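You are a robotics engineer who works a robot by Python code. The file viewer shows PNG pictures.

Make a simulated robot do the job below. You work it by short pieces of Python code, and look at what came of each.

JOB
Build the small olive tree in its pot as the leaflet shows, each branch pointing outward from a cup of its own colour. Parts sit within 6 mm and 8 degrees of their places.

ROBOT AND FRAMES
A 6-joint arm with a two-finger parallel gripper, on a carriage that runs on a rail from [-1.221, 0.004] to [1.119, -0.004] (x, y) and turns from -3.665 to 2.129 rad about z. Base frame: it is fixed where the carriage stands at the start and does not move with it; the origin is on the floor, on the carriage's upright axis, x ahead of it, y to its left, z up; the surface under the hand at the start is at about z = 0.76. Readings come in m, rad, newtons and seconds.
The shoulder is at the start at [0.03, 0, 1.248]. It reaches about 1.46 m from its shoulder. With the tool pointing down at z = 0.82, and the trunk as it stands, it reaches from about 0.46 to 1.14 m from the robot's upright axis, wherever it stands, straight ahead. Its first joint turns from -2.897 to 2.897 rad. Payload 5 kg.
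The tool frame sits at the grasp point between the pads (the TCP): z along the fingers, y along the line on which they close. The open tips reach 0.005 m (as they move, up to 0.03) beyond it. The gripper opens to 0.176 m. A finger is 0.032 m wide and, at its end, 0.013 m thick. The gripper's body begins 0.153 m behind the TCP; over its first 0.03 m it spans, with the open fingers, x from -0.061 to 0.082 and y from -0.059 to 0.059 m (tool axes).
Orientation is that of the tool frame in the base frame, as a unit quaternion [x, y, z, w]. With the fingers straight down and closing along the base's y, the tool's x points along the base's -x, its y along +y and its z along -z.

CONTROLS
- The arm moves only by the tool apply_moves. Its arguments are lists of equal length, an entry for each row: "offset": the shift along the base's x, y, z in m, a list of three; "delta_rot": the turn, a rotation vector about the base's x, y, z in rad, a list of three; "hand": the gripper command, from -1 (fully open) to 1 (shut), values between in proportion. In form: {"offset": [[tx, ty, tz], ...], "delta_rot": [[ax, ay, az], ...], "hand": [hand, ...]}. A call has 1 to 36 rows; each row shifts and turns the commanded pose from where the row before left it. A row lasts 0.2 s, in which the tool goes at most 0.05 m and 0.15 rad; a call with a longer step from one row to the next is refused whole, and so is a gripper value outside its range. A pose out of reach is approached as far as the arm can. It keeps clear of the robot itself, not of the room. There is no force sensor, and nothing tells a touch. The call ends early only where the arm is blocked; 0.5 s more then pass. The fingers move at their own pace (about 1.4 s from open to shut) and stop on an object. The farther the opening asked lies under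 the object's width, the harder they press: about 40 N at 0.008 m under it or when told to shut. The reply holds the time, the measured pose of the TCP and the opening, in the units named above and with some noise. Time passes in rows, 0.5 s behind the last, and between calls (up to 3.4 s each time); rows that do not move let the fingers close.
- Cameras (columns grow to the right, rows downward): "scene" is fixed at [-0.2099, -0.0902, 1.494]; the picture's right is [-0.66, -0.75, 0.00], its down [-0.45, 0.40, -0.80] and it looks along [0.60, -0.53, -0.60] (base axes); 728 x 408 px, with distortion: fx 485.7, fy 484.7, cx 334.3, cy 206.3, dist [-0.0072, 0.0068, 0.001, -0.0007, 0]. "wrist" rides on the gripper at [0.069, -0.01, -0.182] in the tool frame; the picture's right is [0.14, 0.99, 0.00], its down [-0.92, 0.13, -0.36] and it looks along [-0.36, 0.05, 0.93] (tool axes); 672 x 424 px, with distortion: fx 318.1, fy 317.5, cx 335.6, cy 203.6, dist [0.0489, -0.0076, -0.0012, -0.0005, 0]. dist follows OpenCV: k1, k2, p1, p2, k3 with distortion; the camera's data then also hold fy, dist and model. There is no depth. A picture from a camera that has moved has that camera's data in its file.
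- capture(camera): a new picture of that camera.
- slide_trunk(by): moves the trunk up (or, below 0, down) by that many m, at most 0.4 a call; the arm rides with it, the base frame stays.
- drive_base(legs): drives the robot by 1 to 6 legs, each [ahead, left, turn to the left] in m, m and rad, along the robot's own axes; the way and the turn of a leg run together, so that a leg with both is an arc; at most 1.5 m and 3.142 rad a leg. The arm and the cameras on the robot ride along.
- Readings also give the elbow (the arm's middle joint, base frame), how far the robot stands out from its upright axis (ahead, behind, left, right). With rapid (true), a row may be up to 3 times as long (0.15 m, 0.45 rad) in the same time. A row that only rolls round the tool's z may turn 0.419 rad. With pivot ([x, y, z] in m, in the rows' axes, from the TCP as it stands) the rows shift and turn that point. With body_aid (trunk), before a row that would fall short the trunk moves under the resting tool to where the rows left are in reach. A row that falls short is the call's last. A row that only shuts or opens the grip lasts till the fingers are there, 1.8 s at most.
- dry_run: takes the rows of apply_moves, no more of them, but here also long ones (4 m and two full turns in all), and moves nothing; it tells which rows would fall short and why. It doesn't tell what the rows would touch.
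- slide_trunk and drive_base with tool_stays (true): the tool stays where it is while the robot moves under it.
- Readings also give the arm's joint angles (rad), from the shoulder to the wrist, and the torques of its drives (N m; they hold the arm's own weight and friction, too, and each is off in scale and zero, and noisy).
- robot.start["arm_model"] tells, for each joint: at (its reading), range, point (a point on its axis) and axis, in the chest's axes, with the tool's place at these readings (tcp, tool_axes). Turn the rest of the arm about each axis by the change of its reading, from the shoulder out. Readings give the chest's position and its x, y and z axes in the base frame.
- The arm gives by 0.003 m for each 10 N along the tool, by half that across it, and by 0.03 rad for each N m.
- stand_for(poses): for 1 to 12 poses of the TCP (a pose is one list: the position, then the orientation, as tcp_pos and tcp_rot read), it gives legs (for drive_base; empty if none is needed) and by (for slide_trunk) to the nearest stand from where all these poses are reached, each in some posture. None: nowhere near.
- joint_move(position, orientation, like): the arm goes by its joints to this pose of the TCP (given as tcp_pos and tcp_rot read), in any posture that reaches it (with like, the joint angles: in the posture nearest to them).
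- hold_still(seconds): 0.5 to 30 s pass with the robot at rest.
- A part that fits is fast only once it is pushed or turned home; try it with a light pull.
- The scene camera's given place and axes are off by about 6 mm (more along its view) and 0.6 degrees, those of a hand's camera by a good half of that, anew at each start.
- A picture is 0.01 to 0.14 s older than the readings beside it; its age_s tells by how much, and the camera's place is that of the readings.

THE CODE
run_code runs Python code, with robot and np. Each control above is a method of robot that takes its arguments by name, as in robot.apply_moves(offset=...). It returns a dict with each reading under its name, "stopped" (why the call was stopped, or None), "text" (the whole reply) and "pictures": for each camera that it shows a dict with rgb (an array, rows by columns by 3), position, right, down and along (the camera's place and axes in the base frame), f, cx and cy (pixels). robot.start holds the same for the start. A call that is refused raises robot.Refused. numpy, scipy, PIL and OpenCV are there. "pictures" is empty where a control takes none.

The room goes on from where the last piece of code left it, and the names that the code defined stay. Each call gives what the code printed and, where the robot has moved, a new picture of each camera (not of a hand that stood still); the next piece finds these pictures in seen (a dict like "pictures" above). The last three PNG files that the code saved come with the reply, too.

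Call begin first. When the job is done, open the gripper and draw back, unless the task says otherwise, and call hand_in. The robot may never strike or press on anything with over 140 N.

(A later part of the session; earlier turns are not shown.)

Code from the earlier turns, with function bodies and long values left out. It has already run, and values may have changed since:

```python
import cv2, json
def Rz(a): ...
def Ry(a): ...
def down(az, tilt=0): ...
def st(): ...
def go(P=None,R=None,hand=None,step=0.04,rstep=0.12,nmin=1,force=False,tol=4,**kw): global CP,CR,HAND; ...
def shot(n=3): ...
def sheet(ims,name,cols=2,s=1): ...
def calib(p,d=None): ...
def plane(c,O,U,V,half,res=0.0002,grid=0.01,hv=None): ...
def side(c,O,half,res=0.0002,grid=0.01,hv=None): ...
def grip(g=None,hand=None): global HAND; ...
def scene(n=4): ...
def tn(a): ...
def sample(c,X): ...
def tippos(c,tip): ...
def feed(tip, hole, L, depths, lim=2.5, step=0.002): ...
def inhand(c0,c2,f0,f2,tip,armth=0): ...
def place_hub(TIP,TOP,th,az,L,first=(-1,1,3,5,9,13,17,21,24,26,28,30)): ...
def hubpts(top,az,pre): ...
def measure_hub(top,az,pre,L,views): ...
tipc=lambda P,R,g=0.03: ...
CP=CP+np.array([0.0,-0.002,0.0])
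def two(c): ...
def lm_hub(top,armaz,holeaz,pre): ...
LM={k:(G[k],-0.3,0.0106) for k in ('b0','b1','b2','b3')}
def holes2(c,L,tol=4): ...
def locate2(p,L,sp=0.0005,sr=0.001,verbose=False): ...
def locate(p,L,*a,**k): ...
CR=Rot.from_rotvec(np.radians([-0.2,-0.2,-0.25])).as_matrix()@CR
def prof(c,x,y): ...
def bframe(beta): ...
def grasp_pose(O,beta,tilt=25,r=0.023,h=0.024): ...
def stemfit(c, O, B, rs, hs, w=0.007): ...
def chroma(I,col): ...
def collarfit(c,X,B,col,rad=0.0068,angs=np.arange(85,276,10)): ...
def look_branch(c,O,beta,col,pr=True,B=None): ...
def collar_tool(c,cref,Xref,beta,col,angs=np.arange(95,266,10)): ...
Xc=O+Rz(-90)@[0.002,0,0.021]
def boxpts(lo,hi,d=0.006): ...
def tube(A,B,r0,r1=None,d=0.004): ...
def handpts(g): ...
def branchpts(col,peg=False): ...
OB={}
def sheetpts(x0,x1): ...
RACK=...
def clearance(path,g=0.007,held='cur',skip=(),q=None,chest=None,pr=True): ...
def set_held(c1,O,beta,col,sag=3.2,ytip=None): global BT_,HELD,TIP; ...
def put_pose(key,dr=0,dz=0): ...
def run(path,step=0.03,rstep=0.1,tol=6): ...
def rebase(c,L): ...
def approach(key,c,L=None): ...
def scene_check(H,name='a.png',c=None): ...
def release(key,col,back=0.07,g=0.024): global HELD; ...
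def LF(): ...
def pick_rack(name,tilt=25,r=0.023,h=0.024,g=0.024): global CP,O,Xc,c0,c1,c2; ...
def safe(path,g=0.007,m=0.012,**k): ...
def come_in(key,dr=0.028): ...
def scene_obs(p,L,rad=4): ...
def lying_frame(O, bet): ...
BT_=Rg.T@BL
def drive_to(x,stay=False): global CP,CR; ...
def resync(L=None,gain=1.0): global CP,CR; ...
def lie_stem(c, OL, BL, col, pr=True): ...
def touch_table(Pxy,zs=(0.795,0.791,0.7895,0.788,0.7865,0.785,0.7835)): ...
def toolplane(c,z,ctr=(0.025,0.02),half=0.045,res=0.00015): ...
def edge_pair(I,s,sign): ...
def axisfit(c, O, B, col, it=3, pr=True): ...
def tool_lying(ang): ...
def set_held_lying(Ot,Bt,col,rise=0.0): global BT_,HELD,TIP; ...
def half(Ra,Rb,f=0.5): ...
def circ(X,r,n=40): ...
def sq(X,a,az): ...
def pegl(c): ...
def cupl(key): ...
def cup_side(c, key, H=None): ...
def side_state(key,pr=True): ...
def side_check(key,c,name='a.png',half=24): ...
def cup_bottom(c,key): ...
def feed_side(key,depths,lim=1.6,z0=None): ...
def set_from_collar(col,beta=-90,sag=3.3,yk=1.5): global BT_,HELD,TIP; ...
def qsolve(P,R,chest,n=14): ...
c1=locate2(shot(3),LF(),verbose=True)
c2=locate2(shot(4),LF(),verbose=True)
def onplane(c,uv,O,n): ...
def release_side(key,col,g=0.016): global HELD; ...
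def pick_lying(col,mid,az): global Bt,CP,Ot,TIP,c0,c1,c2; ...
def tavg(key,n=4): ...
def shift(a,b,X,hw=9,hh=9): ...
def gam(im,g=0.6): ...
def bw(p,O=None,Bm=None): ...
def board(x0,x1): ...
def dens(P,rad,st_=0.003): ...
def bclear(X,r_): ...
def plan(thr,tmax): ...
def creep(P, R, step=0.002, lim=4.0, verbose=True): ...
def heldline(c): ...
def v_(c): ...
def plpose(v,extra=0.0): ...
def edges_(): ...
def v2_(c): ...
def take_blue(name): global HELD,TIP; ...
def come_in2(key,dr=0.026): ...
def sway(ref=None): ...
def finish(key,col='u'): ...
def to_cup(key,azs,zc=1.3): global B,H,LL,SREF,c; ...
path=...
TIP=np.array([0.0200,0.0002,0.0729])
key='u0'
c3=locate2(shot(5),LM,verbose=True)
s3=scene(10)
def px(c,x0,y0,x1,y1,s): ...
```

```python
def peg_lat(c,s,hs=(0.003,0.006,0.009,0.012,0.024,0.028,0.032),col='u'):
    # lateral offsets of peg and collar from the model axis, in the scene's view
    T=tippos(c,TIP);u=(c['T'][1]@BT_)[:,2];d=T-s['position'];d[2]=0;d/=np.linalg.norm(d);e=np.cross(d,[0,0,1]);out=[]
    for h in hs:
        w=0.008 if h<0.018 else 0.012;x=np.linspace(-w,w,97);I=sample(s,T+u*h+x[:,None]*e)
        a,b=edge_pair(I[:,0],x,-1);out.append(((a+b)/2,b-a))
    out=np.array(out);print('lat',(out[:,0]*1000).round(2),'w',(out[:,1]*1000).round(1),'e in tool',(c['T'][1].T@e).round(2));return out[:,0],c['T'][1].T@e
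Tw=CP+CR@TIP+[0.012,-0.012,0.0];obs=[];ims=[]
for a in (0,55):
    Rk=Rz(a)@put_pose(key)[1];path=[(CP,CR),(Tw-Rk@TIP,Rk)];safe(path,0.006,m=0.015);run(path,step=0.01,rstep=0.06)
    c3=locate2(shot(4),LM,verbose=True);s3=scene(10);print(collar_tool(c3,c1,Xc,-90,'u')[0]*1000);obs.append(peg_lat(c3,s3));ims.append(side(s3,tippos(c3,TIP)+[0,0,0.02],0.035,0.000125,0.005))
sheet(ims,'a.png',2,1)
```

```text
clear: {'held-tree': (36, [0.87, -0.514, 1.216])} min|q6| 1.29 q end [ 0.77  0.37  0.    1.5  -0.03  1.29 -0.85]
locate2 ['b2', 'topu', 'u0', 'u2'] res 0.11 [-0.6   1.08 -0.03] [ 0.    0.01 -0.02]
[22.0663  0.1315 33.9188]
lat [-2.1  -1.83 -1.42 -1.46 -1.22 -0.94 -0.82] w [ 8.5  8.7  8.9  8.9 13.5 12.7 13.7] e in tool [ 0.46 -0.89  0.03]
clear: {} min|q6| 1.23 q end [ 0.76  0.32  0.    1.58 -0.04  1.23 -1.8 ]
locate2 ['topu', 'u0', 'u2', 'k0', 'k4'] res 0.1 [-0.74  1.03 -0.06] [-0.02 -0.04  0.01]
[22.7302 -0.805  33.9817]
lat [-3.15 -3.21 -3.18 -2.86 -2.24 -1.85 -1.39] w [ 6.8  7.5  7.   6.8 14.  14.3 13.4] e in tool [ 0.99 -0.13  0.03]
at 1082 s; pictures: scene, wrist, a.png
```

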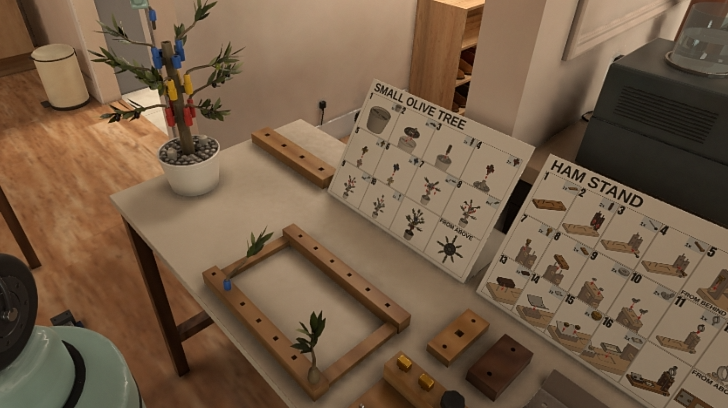

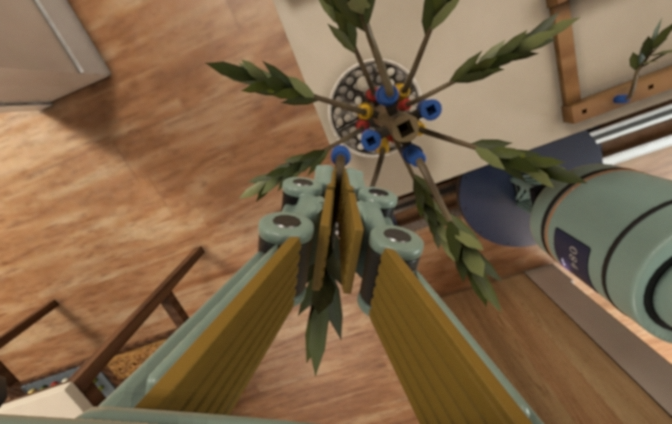

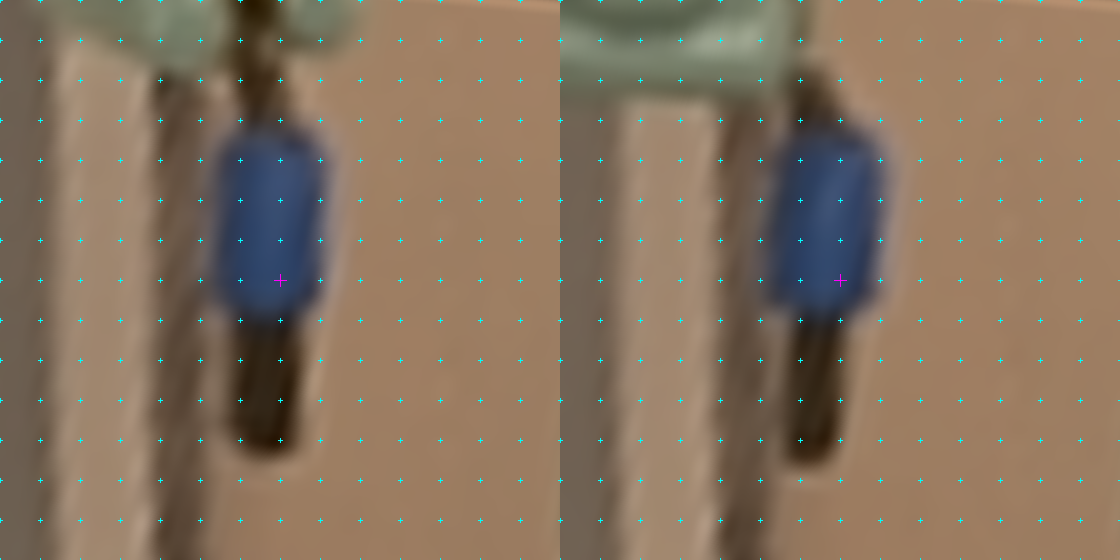

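```python
TIP=TIP+[-0.0035,0.0003,0.0004];BT_=BT_@Ry(-3.6);HELD=TIP+(branchpts('u',True)+[0,0,.018])@BT_.T;peg_lat(c3,s3)
Rk=put_pose(key)[1];path=[(CP,CR),(Tw-Rk@TIP,Rk),put_pose(key,0.026,0.006)];safe(path,0.006,m=0.012);run(path[:2],step=0.01,rstep=0.06)
c3=locate2(shot(4),LM,verbose=True);peg_lat(c3,scene(10))
c,H,LL=come_in2(key);SREF=scene(8);scene_check(H,c=c)
```

```text
lat [ 0.12 -0.07 -0.25 -0.18 -0.21 -0.22  0.06] w [ 6.7  7.4  7.1  6.8 13.7 14.3 13.5] e in tool [ 0.99 -0.14  0.03]
clear: {'held-tree': (15, [0.877, -0.507, 1.183])} min|q6| 1.24 q end [ 0.74  0.39  0.    1.54 -0.08  1.28 -0.8 ]
locate2 ['topu', 'u0', 'u2'] res 0.11 [ 0.24  1.08 -0.28] [ 0.03 -0.01 -0.02]
lat [-0.38 -0.09 -0.61 -0.41 -0.26 -0.46 -0.23] w [ 8.8  9.1  8.7  8.6 13.3 13.2 13.2] e in tool [ 0.46 -0.88  0.06]
locate2 ['topu', 'u0', 'u2'] res 0.07 [ 0.12  0.42 -0.24] [ 0.02 -0.   -0.02]
[-2.3  1.7  1.5] [-0.59 -0.56  0.08] [23.0612 -0.497  34.0061]
hole off nominal [-0.04 -0.    0.4 ] ['topu', 'u2']
 servo d [-0.64  0.69  0.58] a [-0.5  -0.58  0.04]
 servo d [-0.85  0.75 -0.85] a [-0.57 -0.54  0.17]
 servo d [0.03 0.06 0.31] a [-0.56 -0.57  0.12]
['topu', 'u2']
at 1089 s; pictures: scene, wrist, a.png
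```

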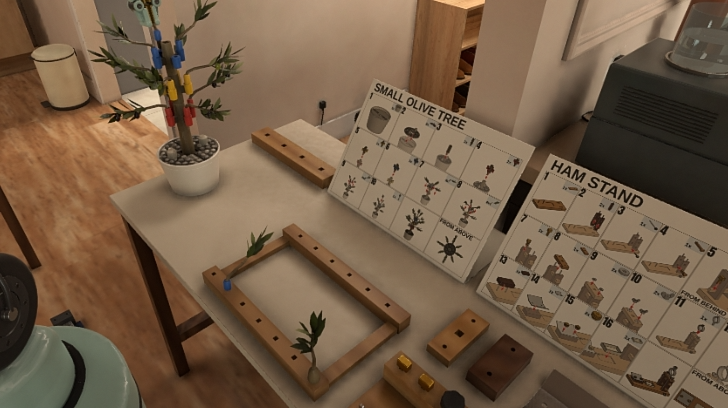

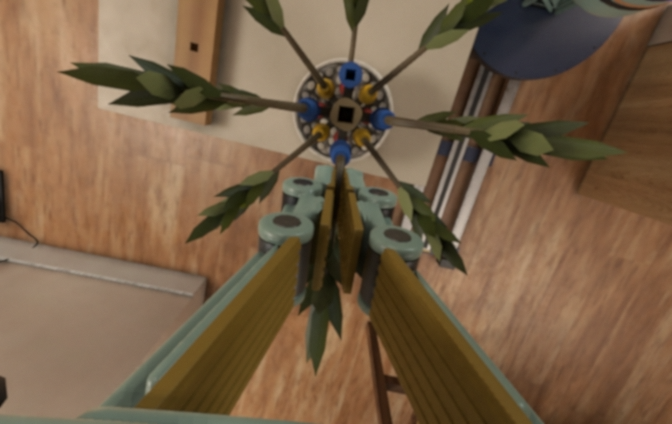

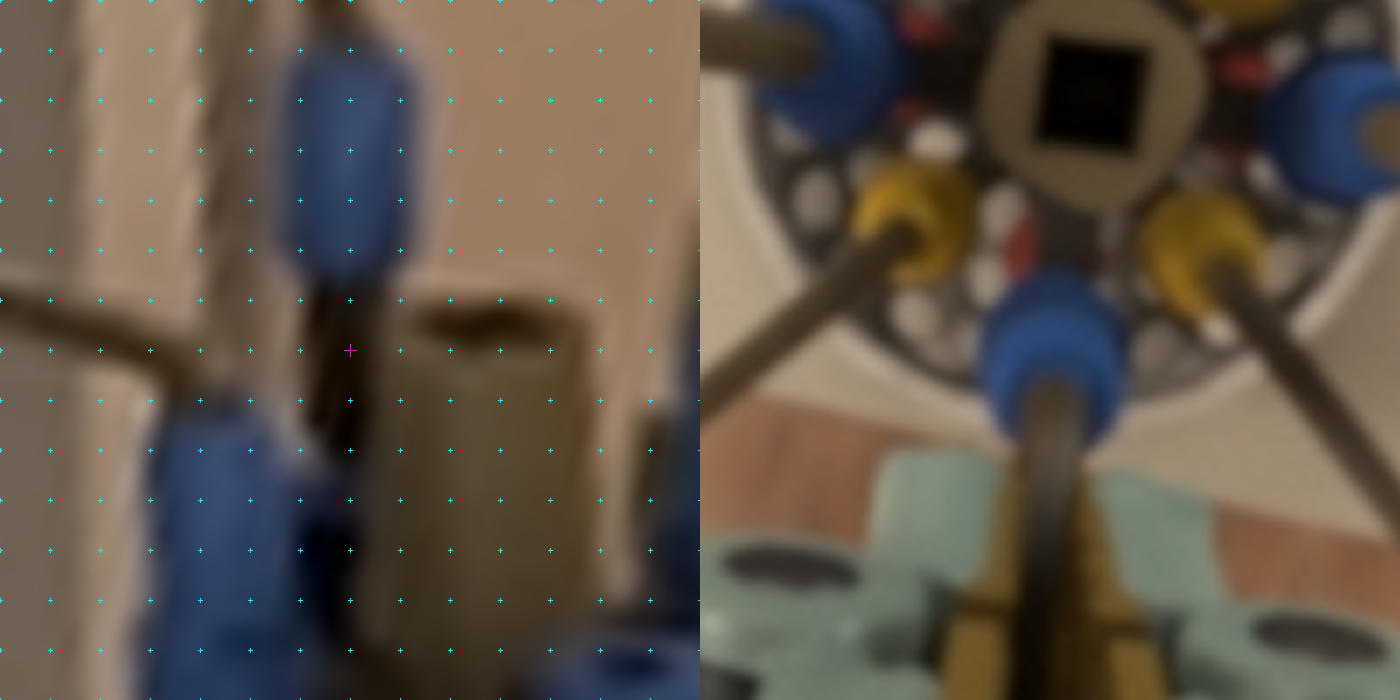

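```python
c=feed(TIP,H,LL,(-1,1,3,5),lim=1.9);sway();print(collar_tool(c,c1,Xc,-90,'u')[0]*1000);scene_check(H,c=c)
```

```text
ask -1.0 tip [ 0.  -0.1  1.9] lag 0.9 a [-0.47 -0.54  0.13] tq [ -2.67 -47.74 -27.71  -0.02  -0.24  -0.01] 0.0058
ask 1.0 tip [ 0.1 -0.1  0.1] lag 1.1 a [-0.49 -0.55  0.15] tq [ -2.13 -47.49 -29.34   0.11   0.02  -0.35] 0.0058
ask 3.0 tip [ 0.2 -0.4 -3.2] lag -0.2 a [-0.57 -0.53  0.14] tq [ -1.63 -46.82 -29.48  -0.14  -0.04  -0.28] 0.0058
ask 5.0 tip [-0.2 -0.  -4.1] lag 0.9 a [-0.59 -0.55  0.16] tq [ -2.77 -49.4  -28.11  -0.1   -0.15   0.02] 0.0058
sway {'u1': [0.01, 0.01], 'u2': [0.01, -0.0], 'y2': [0.02, 0.01], 'pot': [0.01, -0.0]}
[25.4414 -0.6606 34.2027]
at 1091 s; pictures: scene, wrist, a.png
```

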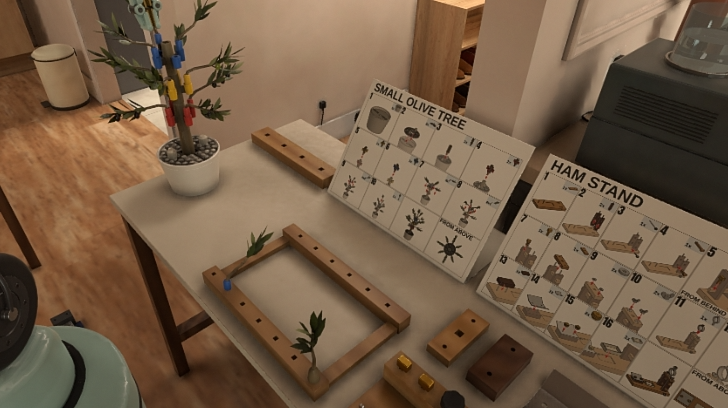

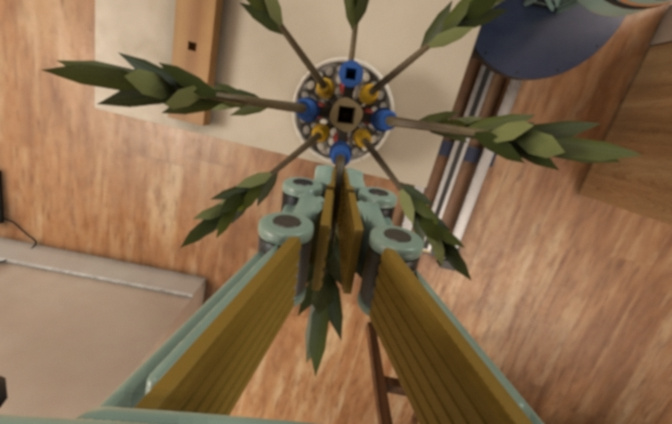

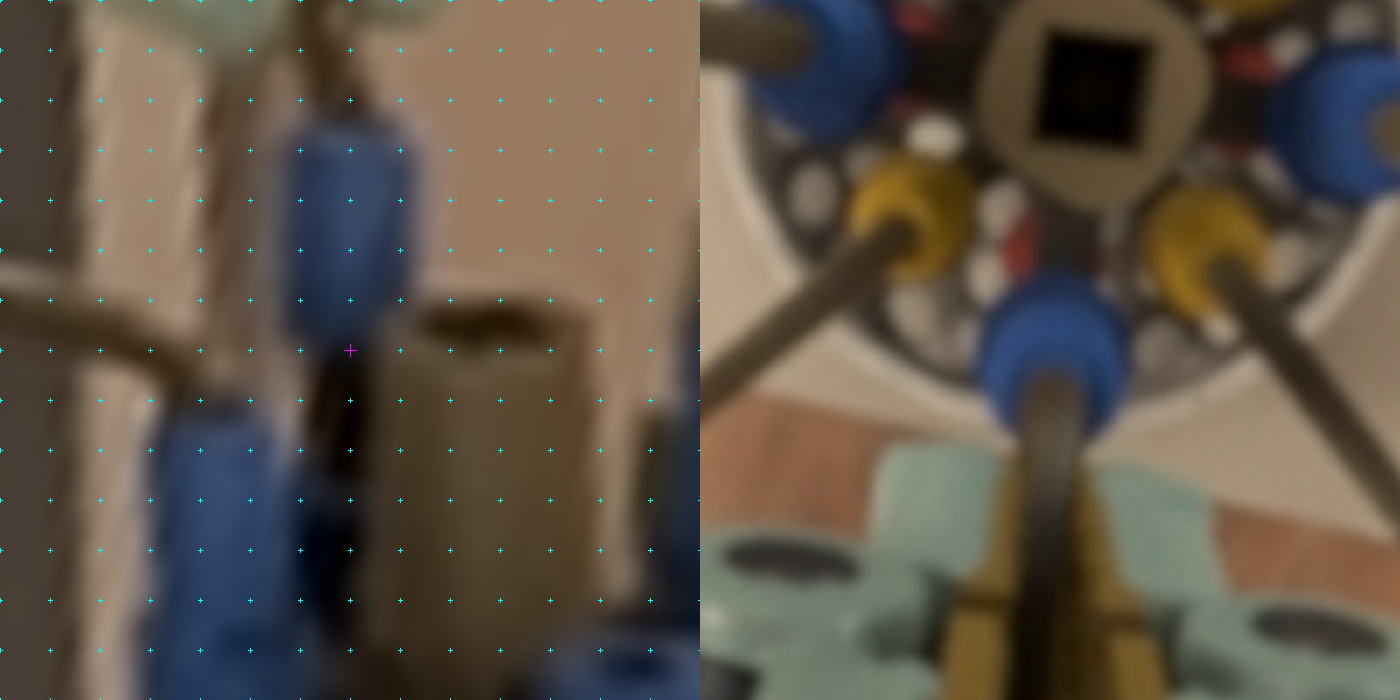

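```python
finish(key)
path=[(CP,CR),(np.array([CP[0],CP[1],1.32]),CR),(np.array([0.66,-0.53,1.32]),down(150,5)),(np.array([0.46,-0.52,1.2]),down(90,5))];safe(path,0.018);run(path,step=0.035)
drive_to(0.02,True)
path=[(CP,CR),(np.array([0.4014,-0.40,1.0]),down(90,5))];safe(path,0.018);run(path,step=0.035);c=resync();st()
take_blue('uD')
```

```text
ask 8.0 tip [-0.2 -0.1 -8.5] lag -0.5 a [-0.49 -0.55  0.13] tq [ -1.23 -45.68 -27.56   0.11  -0.01  -0.05] 0.0058
ask 11.0 tip [ -0.2   0.1 -11.8] lag -0.8 a [-0.46 -0.51  0.12] tq [ -2.   -46.99 -28.08   0.    -0.14  -0.11] 0.0058
ask 14.0 tip [ -0.1   0.2 -14.4] lag -0.4 a [-0.49 -0.56  0.11] tq [ -0.46 -48.47 -27.32  -0.05  -0.02  -0.35] 0.0058
ask 16.0 tip [ -0.    0.1 -16.3] lag -0.3 a [-0.42 -0.52  0.14] tq [ -2.13 -47.29 -26.96  -0.09  -0.3   -0.25] 0.0058
ask 17.5 tip [ -0.1   0.1 -18.2] lag -0.7 a [-0.49 -0.5   0.15] tq [ -1.92 -46.45 -27.94   0.11  -0.23  -0.09] 0.0058
ask 19.0 tip [  0.   -0.  -18.6] lag 0.4 a [-0.56 -0.57  0.13] tq [ -2.3  -46.01 -26.78  -0.2   -0.39  -0.09] 0.0058
sway {'u1': [0.03, 0.02], 'u2': [0.04, -0.0], 'y2': [0.06, 0.02], 'pot': [0.0, 0.01]}
depth 18.616511186865246
clear: {} min|q6| 1.21 q end [1.39 0.1  0.   1.91 0.02 1.21 0.18]
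base [0.0182, -0.0001, 1.0504] tcp [ 0.457  -0.5188  1.2024]
clear: {} min|q6| 0.77 q end [0.88 0.27 0.   2.17 0.08 0.77 0.63]
locate2 ['k0', 'k2', 'k4', 'k5', 'k6', 'k7'] res 0.12 [-0.03  0.72 -0.44] [ 0.1  -0.01  0.15]
resync [-0.2 -0.9 -0.4] [ 0.11  0.07 -0.13]
tcp [ 0.4012 -0.4017  0.9998] err mm [ 0.  -0.8  0.2] deg [-0.09 -0.06 -0.11] gap 0.0181 q [0.881, 0.276, 0.0, 2.168, 0.08, 0.77, 0.634] t 1113.1
clear: {'hand-rack': (25, [0.401, -0.39, 0.842])} min|q6| 0.41 q end [0.87 0.49 0.   2.3  0.14 0.41 0.57]
locate2 ['k0', 'k2', 'k3', 'k4', 'k5', 'k6'] res 0.11 [-0.22  0.61 -0.  ] [0.13 0.   0.24]
stem [-0.02 -0.1  -0.18 -0.11 -0.16] yaw -0.3 collar [-1.01 -0.72 21.  ] rad 6.53 e 0.18 in tool: stem y 0.23 collar [20.51 -0.19 83.62]
locate2 ['k0', 'k2', 'k3', 'k4', 'k5', 'k6'] res 0.15 [-0.03  0.44 -0.7 ] [ 0.04 -0.07  0.24]
stem [-0.08 -0.08 -0.09 -0.16 -0.1 ] yaw -0.1 collar [-1.65 -0.43 21.  ] rad 6.68 e 0.12 in tool: stem y 0.20 collar [22.4  -0.21 34.89]
locate2 ['k0', 'k2', 'k3', 'k4', 'k5', 'k6'] res 0.14 [ 0.26  0.66 -0.69] [ 0.06 -0.08  0.23]
stem [-0.09 -0.09 -0.11 -0.18 -0.12] yaw -0.2 collar [-1.54 -0.38 21.  ] rad 6.76 e 0.15 in tool: stem y -0.57 collar [23.13 -0.92 34.63]
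gap 0.006
closed (array([ 0.0233, -0.0012,  0.0346]), np.float64(0.006500301741360218), np.float64(0.00014005512127851852)) [-0.0002 -0.0001  0.0005]
[-0.  -0.2  0.6] 0.006 (array([ 0.0234, -0.0012,  0.0346]), np.float64(0.006362453686891989), np.float64(0.00016686364566738604))
[-0.2  0.   0.5] 0.006 (array([ 0.0236, -0.0012,  0.0346]), np.float64(0.006071770551526814), np.float64(0.0001516883538724488))
[-0.4  0.   0.9] 0.006 (array([ 0.0236, -0.0013,  0.0346]), np.float64(0.005866983398970395), np.float64(0.00017009732367670932))
locate2 ['k0', 'k2', 'k3', 'k4', 'k5', 'k6', 'k7'] res 0.13 [-0.06 -0.29 -0.8 ] [ 0.05 -0.04  0.21]
hole (array([ 0.4013, -0.3658,  0.7888]), np.float64(0.036383506537650497), np.float64(0.006914999575173877), np.float64(8.834504038236197e-05)) (array([ 0.0234, -0.0013,  0.0346]), np.float64(0.005714543109912079), np.float64(0.0001509759823086233))
collar top off hole [-1.528 -0.261 21.   ]
tip by hole [18.4209 -0.7609 73.2992]
tip by hole [18.4209 -0.7609 73.2992]
TIP [18.4209 -0.5144 73.2992]
clear: {'held-rack': (26, [0.402, -0.412, 0.887])} min|q6| 0.53 q end [0.89 0.26 0.   2.13 0.08 0.82 0.63]
at 1127 s; pictures: scene, wrist, b.png, a.png
```

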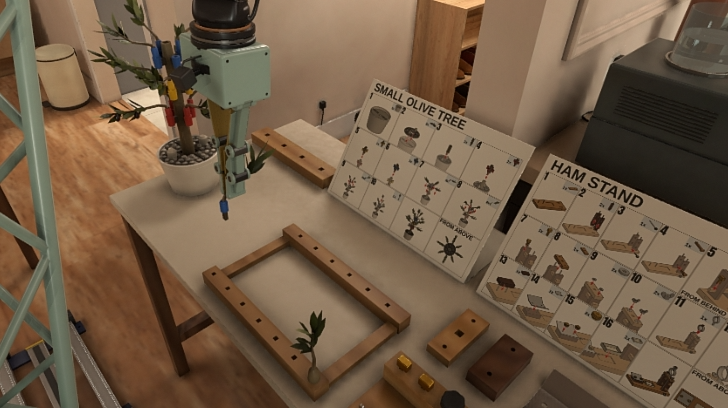

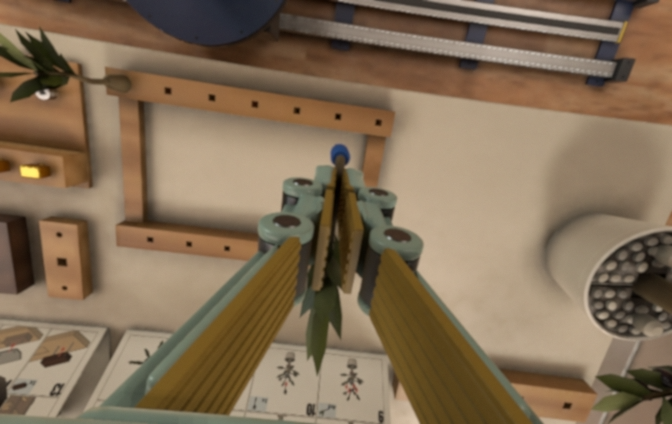

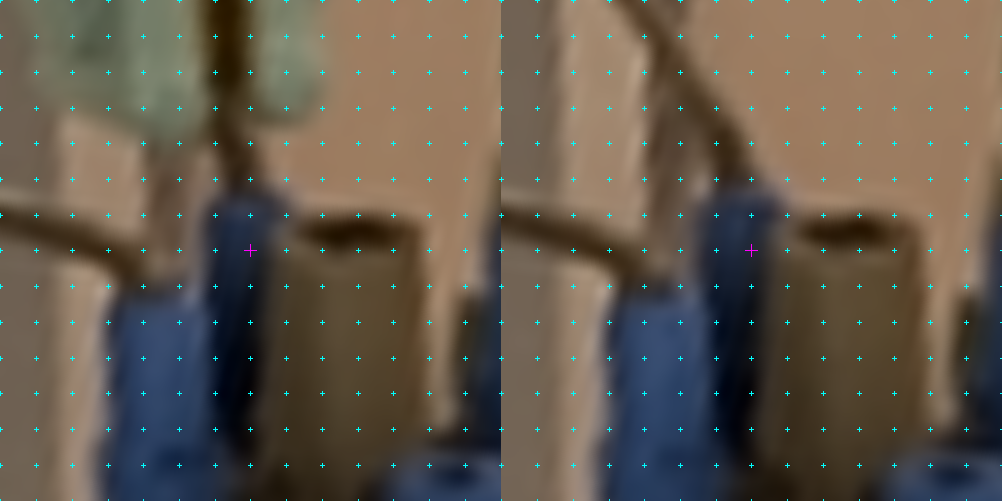

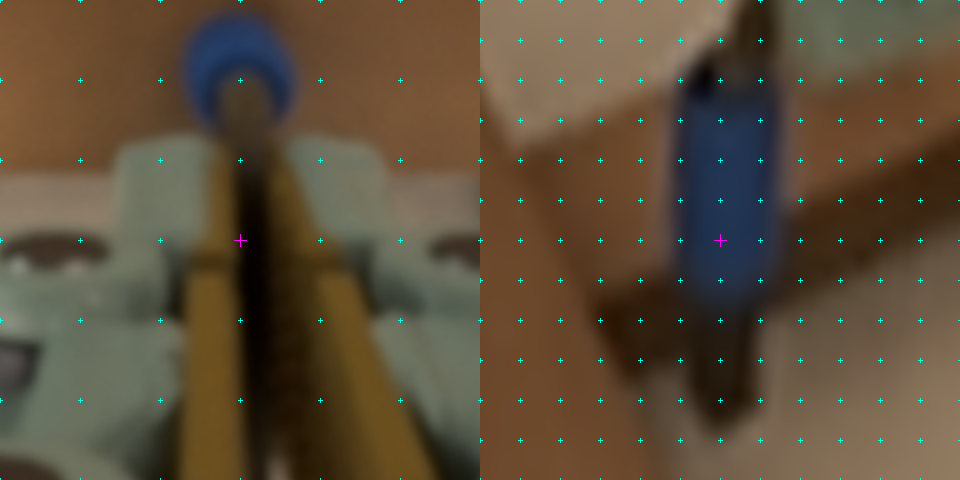

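```python
path=[(CP,CR),(np.array([0.45,-0.56,1.15]),CR)];safe(path,0.006);run(path);drive_to(0.33,True);c=resync()
key='u2';to_cup(key,(60,20),zc=1.27);print(collar_tool(c2,c1,Xc,-90,'u')[0]*1000)
```

```text
clear: {} min|q6| 0.85 q end [0.97 0.36 0.   1.66 0.05 1.2  0.58]
base [0.3305, -0.0019, 1.0508] tcp [ 0.4507 -0.5597  1.1514]
locate2 ['b1', 'b2', 'b3', 'k2', 'k3', 'k4', 'k7'] res 0.2 [-0.16 -0.45 -0.1 ] [ 0.02  0.   -0.1 ]
resync [ 0.3 -1.  -0.9] [ 0.09  0.03 -0.12]
clear: {'held-tree': (39, [0.723, -0.522, 1.214])} min|q6| 1.16 q end [0.98 0.2  0.   1.75 0.04 1.17 2.05]
clear: {'held-tree': (2, [0.749, -0.519, 1.159]), 'held-br_u3': (27, [0.749, -0.519, 1.182]), 'held-br_u1': (27, [0.749, -0.519, 1.182]), 'hand-tree': (22, [0.749, -0.519, 1.159]), 'hand-br_u3': (27, [0.749, -0.519, 1.159]), 'hand-br_u1': (28, [0.749, -0.519, 1.159]), 'held-br_y1': (29, [0.749, -0.519, 1.159]), 'held-br_y2': (29, [0.749, -0.519, 1.159])} min|q6| 1.06 q end [0.95 0.24 0.   1.81 0.04 1.06 2.08]
locate2 ['b1', 'b2', 'topu', 'u2', 'k2', 'k4', 'k7'] res 0.13 [-1.35  0.61 -0.26] [-0.04 -0.07 -0.06]
[-1.2  1.2  0.1] [-0.02 -0.26 -0.08] [23.4249 -1.0786 34.5915]
hole off nominal [-0.11 -0.14  0.4 ] ['b1', 'b2', 'topu', 'k2', 'k4', 'k7']
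 servo d [-0.76  2.02 -0.37] a [-0.01 -0.17 -0.08]
 servo d [-0.58  0.33  0.22] a [-0.07 -0.22 -0.1 ]
 servo d [ 0.3  -0.49 -0.21] a [-0.01 -0.27 -0.08]
 servo d [-0.48  0.47  0.08] a [ 0.01 -0.21 -0.09]
['b1', 'b2', 'topu', 'k2', 'k4', 'k7']
[23.4419 -1.3052 34.5925]
at 1145 s; pictures: scene, wrist, a.png
```

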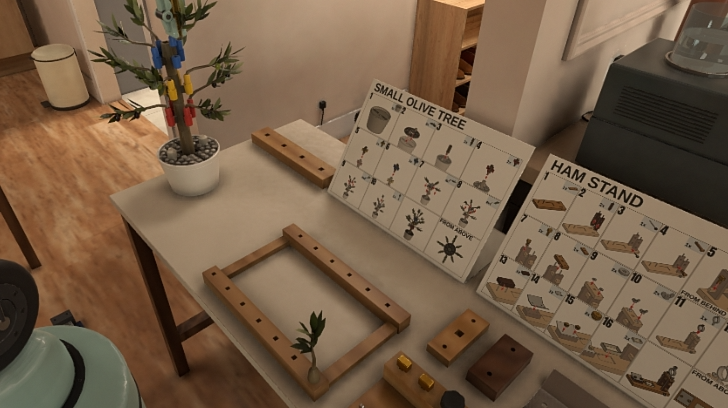

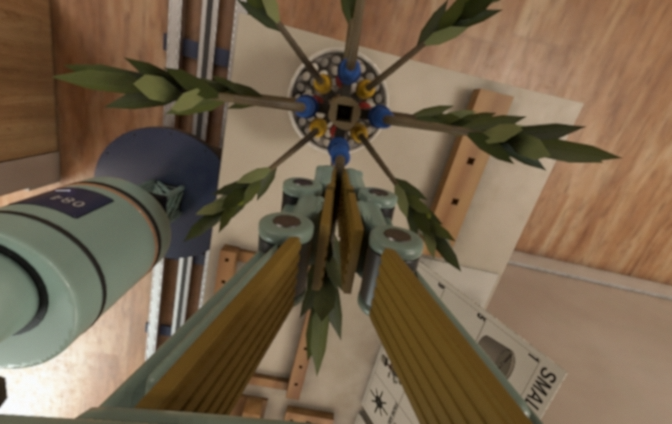

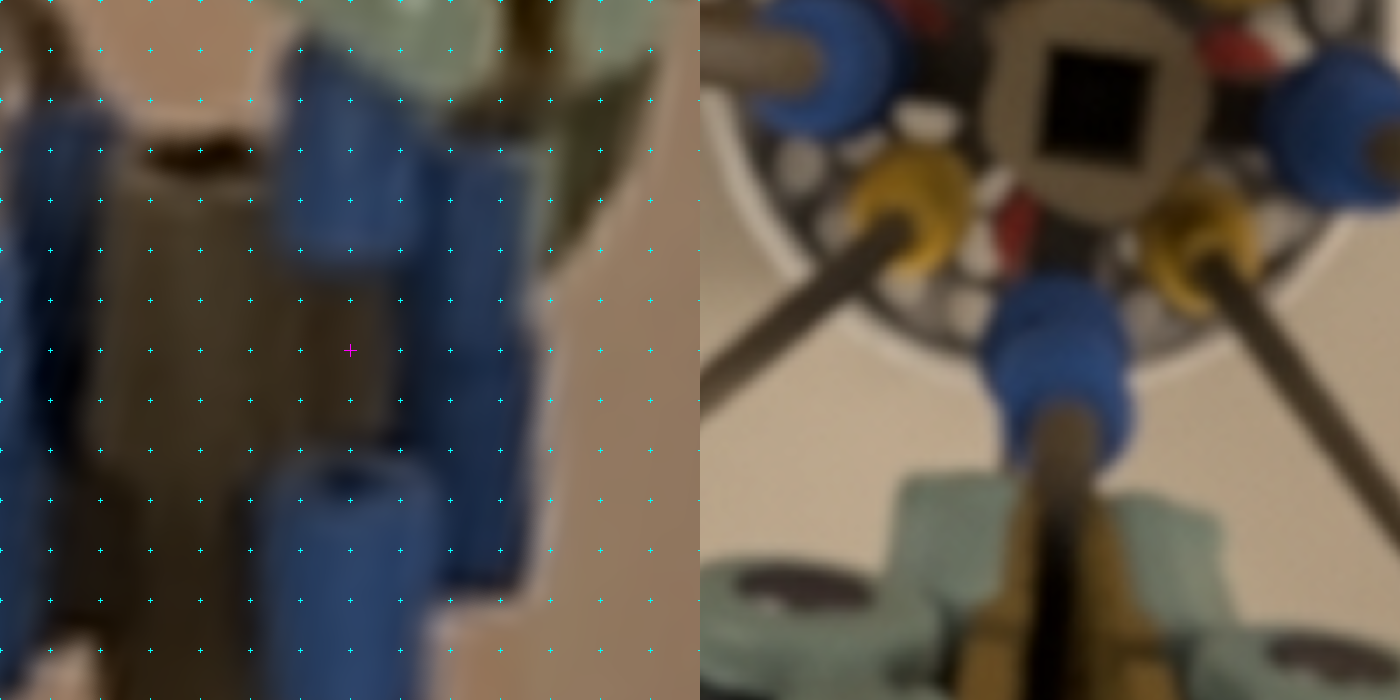

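```python
go(CP+[-0.00015,0.00015,-0.0005],tol=6)
c=feed(TIP,H,LL,(-1,1,3,5),lim=1.9);sway();scene_check(H,c=c)
```

```text
ask -1.0 tip [ 0.3 -0.1  1. ] lag -0.0 a [ 0.01 -0.22 -0.08] tq [ -2.35 -41.21 -26.19   0.62  -0.78  -0.39] 0.006
ask 1.0 tip [ 0.2 -0.2 -1.6] lag -0.6 a [ 0.01 -0.22 -0.08] tq [ -1.8  -41.27 -28.71   0.52  -0.5   -0.33] 0.006
ask 3.0 tip [ 0.2 -0.1 -3.4] lag -0.4 a [-0.02 -0.23 -0.08] tq [ -1.37 -40.26 -28.41   0.42  -0.36  -0.12] 0.006
ask 5.0 tip [ 0.2 -0.2 -4.8] lag 0.2 a [-0.   -0.22 -0.08] tq [  0.33 -39.49 -28.51   0.43  -0.81  -0.41] 0.006
sway {'u1': [-0.01, -0.01], 'u2': [0.01, 0.01], 'y2': [0.02, -0.01], 'pot': [0.01, 0.01]}
at 1148 s; pictures: scene, wrist, a.png
```

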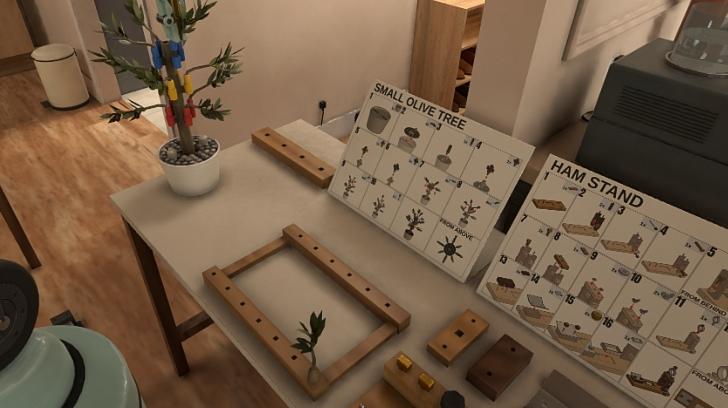

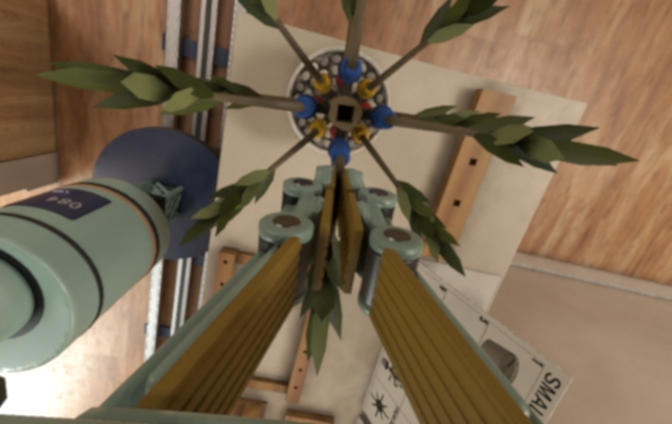

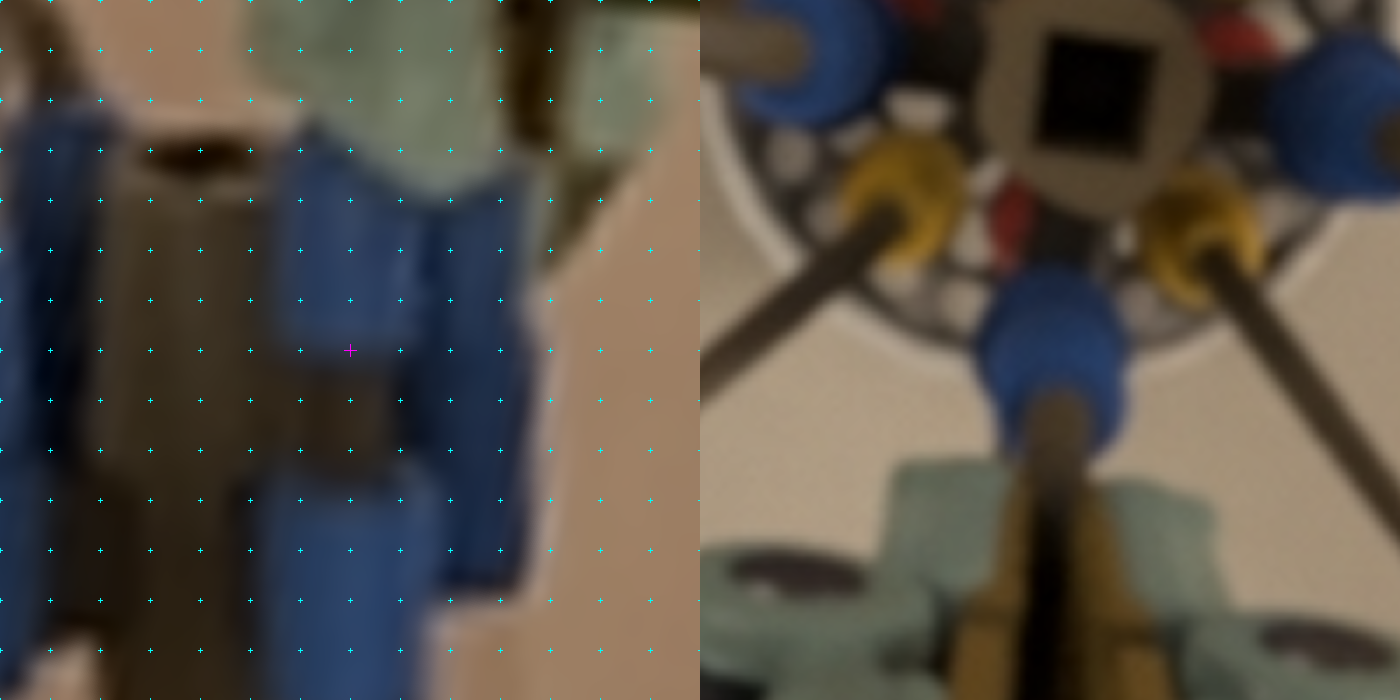

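```python
finish(key)
path=[(CP,CR),(CP+[-0.01,0,0.03],CR),(np.array([0.55,-0.58,1.27]),down(50,0)),(np.array([0.33,-0.70,1.05]),down(90,0))];safe(path,0.018);run(path,step=0.035);grip(0.09)
def leaf_plane(c,xc,t,half,res,hv=None):
    O=np.array([xc,-0.7365-t*0.513,0.76+t*0.858]);return plane(c,O,np.array([-1.,0,0]),np.array([0,-0.513,0.858]),half,res,1.0,hv)
path=[(CP,CR),(np.array([0.385,-0.72,0.885]),down(90,-10))];safe(path,0.09,m=0.02);run(path,step=0.025);cL1=calib(shot(10))
path=[(CP,CR),(np.array([0.175,-0.72,0.885]),down(90,-10))];safe(path,0.09,m=0.02);run(path,step=0.025);cL2=calib(shot(10))
sheet([gam(leaf_plane(cL1,0.385,0.045,0.05,0.000125),0.8),gam(leaf_plane(cL2,0.17,0.045,0.05,0.000125),0.8)],'a.png',2,1)
```

```text
ask 8.0 tip [-0.3  0.2 -8.8] lag -0.8 a [-0.02 -0.25 -0.1 ] tq [ -1.02 -39.86 -28.6    0.46  -0.39  -0.14] 0.006
ask 11.0 tip [ -0.4   0.3 -11.7] lag -0.7 a [-0.02 -0.18 -0.08] tq [ -1.93 -39.72 -26.48   0.4   -0.72  -0.43] 0.006
ask 14.0 tip [  0.2   0.  -14.5] lag -0.5 a [ 0.06 -0.15 -0.06] tq [ -2.52 -40.24 -27.52   0.38  -0.39  -0.41] 0.006
ask 16.0 tip [  0.    0.2 -15.9] lag 0.1 a [-0.   -0.22 -0.09] tq [ -1.97 -38.54 -27.27   0.32  -0.88  -0.17] 0.006
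ask 17.5 tip [ -0.    0.2 -17.2] lag 0.3 a [ 0.01 -0.23 -0.09] tq [ -0.31 -39.25 -28.51   0.68  -0.63  -0.38] 0.006
ask 19.0 tip [ -0.1   0.2 -19.3] lag -0.3 a [ 0.01 -0.21 -0.09] tq [ -4.14 -38.27 -28.28   0.58  -0.77  -0.2 ] 0.006
sway {'u1': [-0.04, 0.01], 'u2': [-0.02, 0.03], 'y2': [0.02, 0.0], 'pot': [0.01, 0.01]}
depth 19.257689936003295
clear: {} min|q6| 0.92 q end [ 1.61  0.4   0.    1.82  0.    0.92 -0.04]
clear: {} min|q6| 0.39 q end [ 1.53  0.54  0.    2.04 -0.02  0.39  0.05]
clear: {} min|q6| 0.39 q end [ 1.84  0.56  0.    1.98  0.11  0.43 -0.37]
at 1165 s; pictures: scene, wrist, b.png, a.png
```

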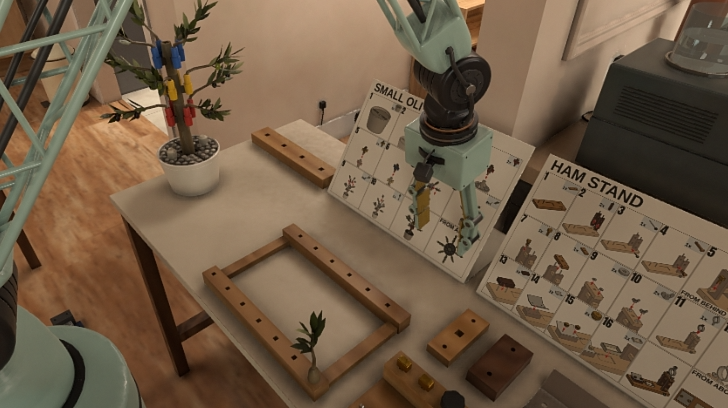

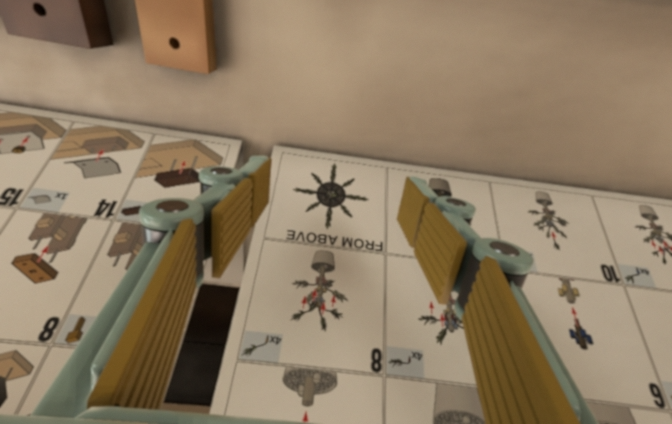

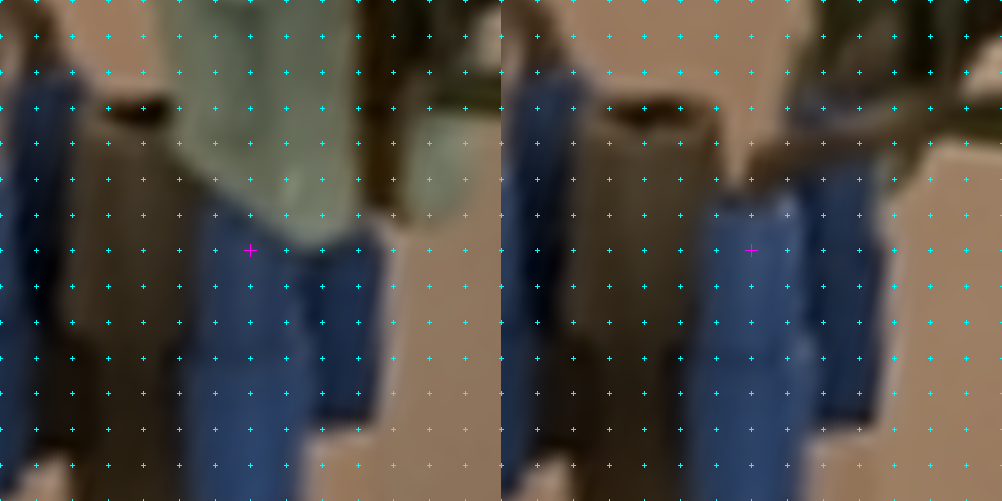

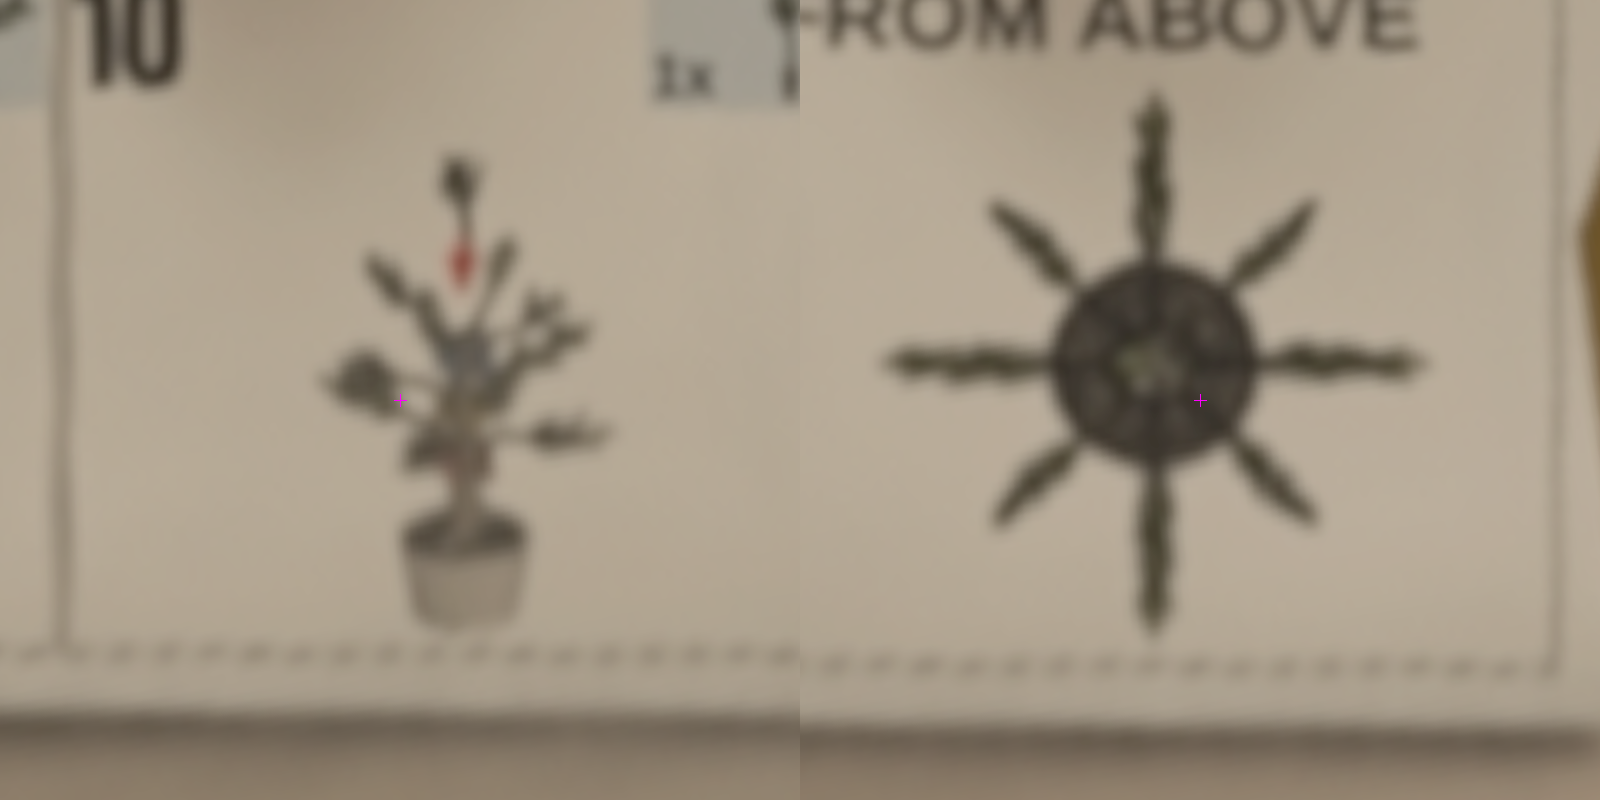

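```python
def side_R(a,inc):
    # hand lies toward azimuth a, inc degrees above level; camera on the lower side
    return down(a,-(90-inc))
OT=np.array(RACK['t'][0]);BTp=LM['topu'][0]
print(side_R(45,25).round(2),OT,BTp)
for inc in (25,40):
  for a in (45,60,75,90,135):
    R=side_R(a,inc);P=OT+[0,0,0.055]-R[:,2]*0.015
    for bx in (-0.4,-0.25,-0.1,0.6,0.75,0.9):
        qs=[q for q in qsolve(P,R,[bx,0,1.05],6) if q[5]>0 and abs(q[5])<1.85 and q[3]<2.45]
        if qs: print(inc,a,bx,[q.round(2).tolist() for q in qs])
for inc in (25,40):
  for a in (50.5,140.5,230.5):
    R=side_R(a,inc);P=BTp+[0,0,0.055]-R[:,2]*0.015
    for bx in (0.0,0.33,0.5):
        print('tree',inc,a,bx,[q.round(2).tolist() for q in qsolve(P,R,[bx,0,1.05],6)])
```

```text
[[ 0.3   0.71 -0.64]
 [ 0.3  -0.71 -0.64]
 [-0.91  0.   -0.42]] [ 0.1414 -0.3654  0.7888] [ 0.7988 -0.5142  1.1302]
25 45 -0.4 [[0.19, 0.91, 0.0, 1.87, -0.88, 1.35, 2.84]]
25 60 -0.4 [[0.14, 0.86, 0.0, 2.05, -1.1, 1.23, 2.91]]
40 45 -0.4 [[0.25, 0.78, 0.0, 1.94, -0.82, 1.13, 2.75]]
40 45 -0.25 [[0.31, 0.69, 0.0, 2.27, -0.98, 0.97, 2.94]]
40 60 -0.4 [[0.21, 0.74, 0.0, 2.09, -1.04, 1.0, 2.78]]
40 75 -0.4 [[0.18, 0.7, 0.0, 2.24, -1.33, 0.91, 2.88]]
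tree 25 50.5 0.0 [[0.27, 0.91, 0.0, 0.93, 2.12, -1.82, -1.14]]
tree 25 50.5 0.33 [[0.4, 0.44, 0.0, 1.87, -1.06, 1.47, 2.35], [0.4, 0.44, 0.0, 1.87, 2.08, -1.47, -0.79]]
tree 25 50.5 0.5 [[0.52, 0.26, 0.0, 2.2, -1.16, 1.34, 2.44], [0.52, 0.26, 0.0, 2.2, 1.98, -1.34, -0.7]]
tree 25 140.5 0.0 [[0.54, 0.34, 0.0, 2.05, 0.35, -0.41, -0.26]]
tree 25 140.5 0.33 [[1.01, 0.04, 0.0, 2.51, 2.6, 0.59, -2.82], [1.01, 0.04, 0.0, 2.51, -0.54, -0.59, 0.32]]
tree 25 140.5 0.5 []
tree 25 230.5 0.0 [[0.93, 0.8, 0.0, 1.17, 1.08, 1.6, -2.03], [0.93, 0.8, 0.0, 1.17, -2.06, -1.6, 1.11]]
tree 25 230.5 0.33 [[1.27, 0.57, 0.0, 1.63, 0.88, 1.72, -2.39], [1.27, 0.57, 0.0, 1.63, -2.27, -1.72, 0.75]]
tree 25 230.5 0.5 [[1.48, 0.52, 0.0, 1.72, 0.72, 1.82, -2.54], [1.48, 0.52, 0.0, 1.72, -2.43, -1.82, 0.6]]
tree 40 50.5 0.0 [[0.32, 0.85, 0.0, 0.9, 2.33, -1.73, -1.19]]
tree 40 50.5 0.33 [[0.47, 0.36, 0.0, 1.82, -0.88, 1.34, 2.18], [0.47, 0.36, 0.0, 1.82, 2.27, -1.34, -0.96]]
tree 40 50.5 0.5 [[0.61, 0.17, 0.0, 2.12, -0.97, 1.18, 2.19], [0.61, 0.17, 0.0, 2.12, 2.17, -1.18, -0.95]]
tree 40 140.5 0.0 [[0.55, 0.33, 0.0, 1.87, 2.16, -0.13, -2.08], [0.55, 0.33, 0.0, 1.87, -0.98, 0.13, 1.06]]
tree 40 140.5 0.33 [[0.98, -0.0, 0.0, 2.33, 1.75, 0.22, -1.94], [0.98, -0.0, 0.0, 2.33, -1.39, -0.22, 1.2]]
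tree 40 140.5 0.5 [[1.39, -0.1, 0.0, 2.43, -1.69, -0.52, 1.22]]
tree 40 230.5 0.0 [[0.88, 0.74, 0.0, 1.11, 0.85, 1.53, -1.91], [0.88, 0.74, 0.0, 1.11, -2.29, -1.53, 1.23]]
tree 40 230.5 0.33 [[1.21, 0.48, 0.0, 1.62, 0.73, 1.58, -2.29], [1.21, 0.48, 0.0, 1.62, -2.42, -1.58, 0.85]]
tree 40 230.5 0.5 [[1.43, 0.42, 0.0, 1.72, 0.6, 1.66, -2.47], [1.43, 0.42, 0.0, 1.72, -2.54, -1.66, 0.67]]
at 1165 s; pictures: none, as the robot has not moved
```

```python
OB['tray']=boxpts([-0.35,-0.525,0.76],[0.105,-0.34,0.835],0.008)
grip(0.03)
path=[(CP,CR),(np.array([0.16,-0.66,1.05]),down(100,0))];safe(path,0.03);run(path)
drive_to(-0.12,True)
R=side_R(225,30);Pg=OT+[0,0,0.052]-R[:,2]*0.015
path=[(CP,CR),(np.array([0.1,-0.62,1.05]),down(170,0)),(np.array([0.05,-0.56,1.03]),down(225,-15)),(Pg-R[:,2]*0.1+[0,0,0.03],R),(Pg-R[:,2]*0.1,R)];safe(path,0.03);run(path,step=0.03);c=resync();st()
s_=scene(10);cV1=c
sheet([gam(side(c,OT+[0,0,0.08],0.1,0.00025,0.01),0.8),gam(side(s_,OT+[0,0,0.08],0.1,0.00025,0.01),0.8)],'a.png',2,1)
```

```text
clear: {} min|q6| 0.47 q end [ 1.87  0.39  0.    1.84  0.    0.91 -0.47]
base [-0.1211, 0.0002, 1.0516] tcp [ 0.1605 -0.66    1.0514]
clear: {'hand-rack_t': (36, [0.071, -0.436, 0.928]), 'hand-tray': (35, [0.071, -0.436, 0.898])} min|q6| 0.87 q end [ 1.64  0.73  0.    2.13  0.64  1.27 -2.95]
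locate2 ['k3', 'k6'] res 0.08 [ 0.36  0.16 -0.72] [-0.04 -0.02  0.06]
resync [-2.7  0.   0.1] [ 0.34 -0.1   0.12]
tcp [ 0.0688 -0.4357  0.8998] err mm [0.6 0.1 1.4] deg [ 0.03 -0.03 -0.02] gap 0.0302 q [1.639, 0.733, 0.0, 2.126, 0.639, 1.272, -2.946] t 1186.1
at 1186 s; pictures: scene, wrist, a.png
```

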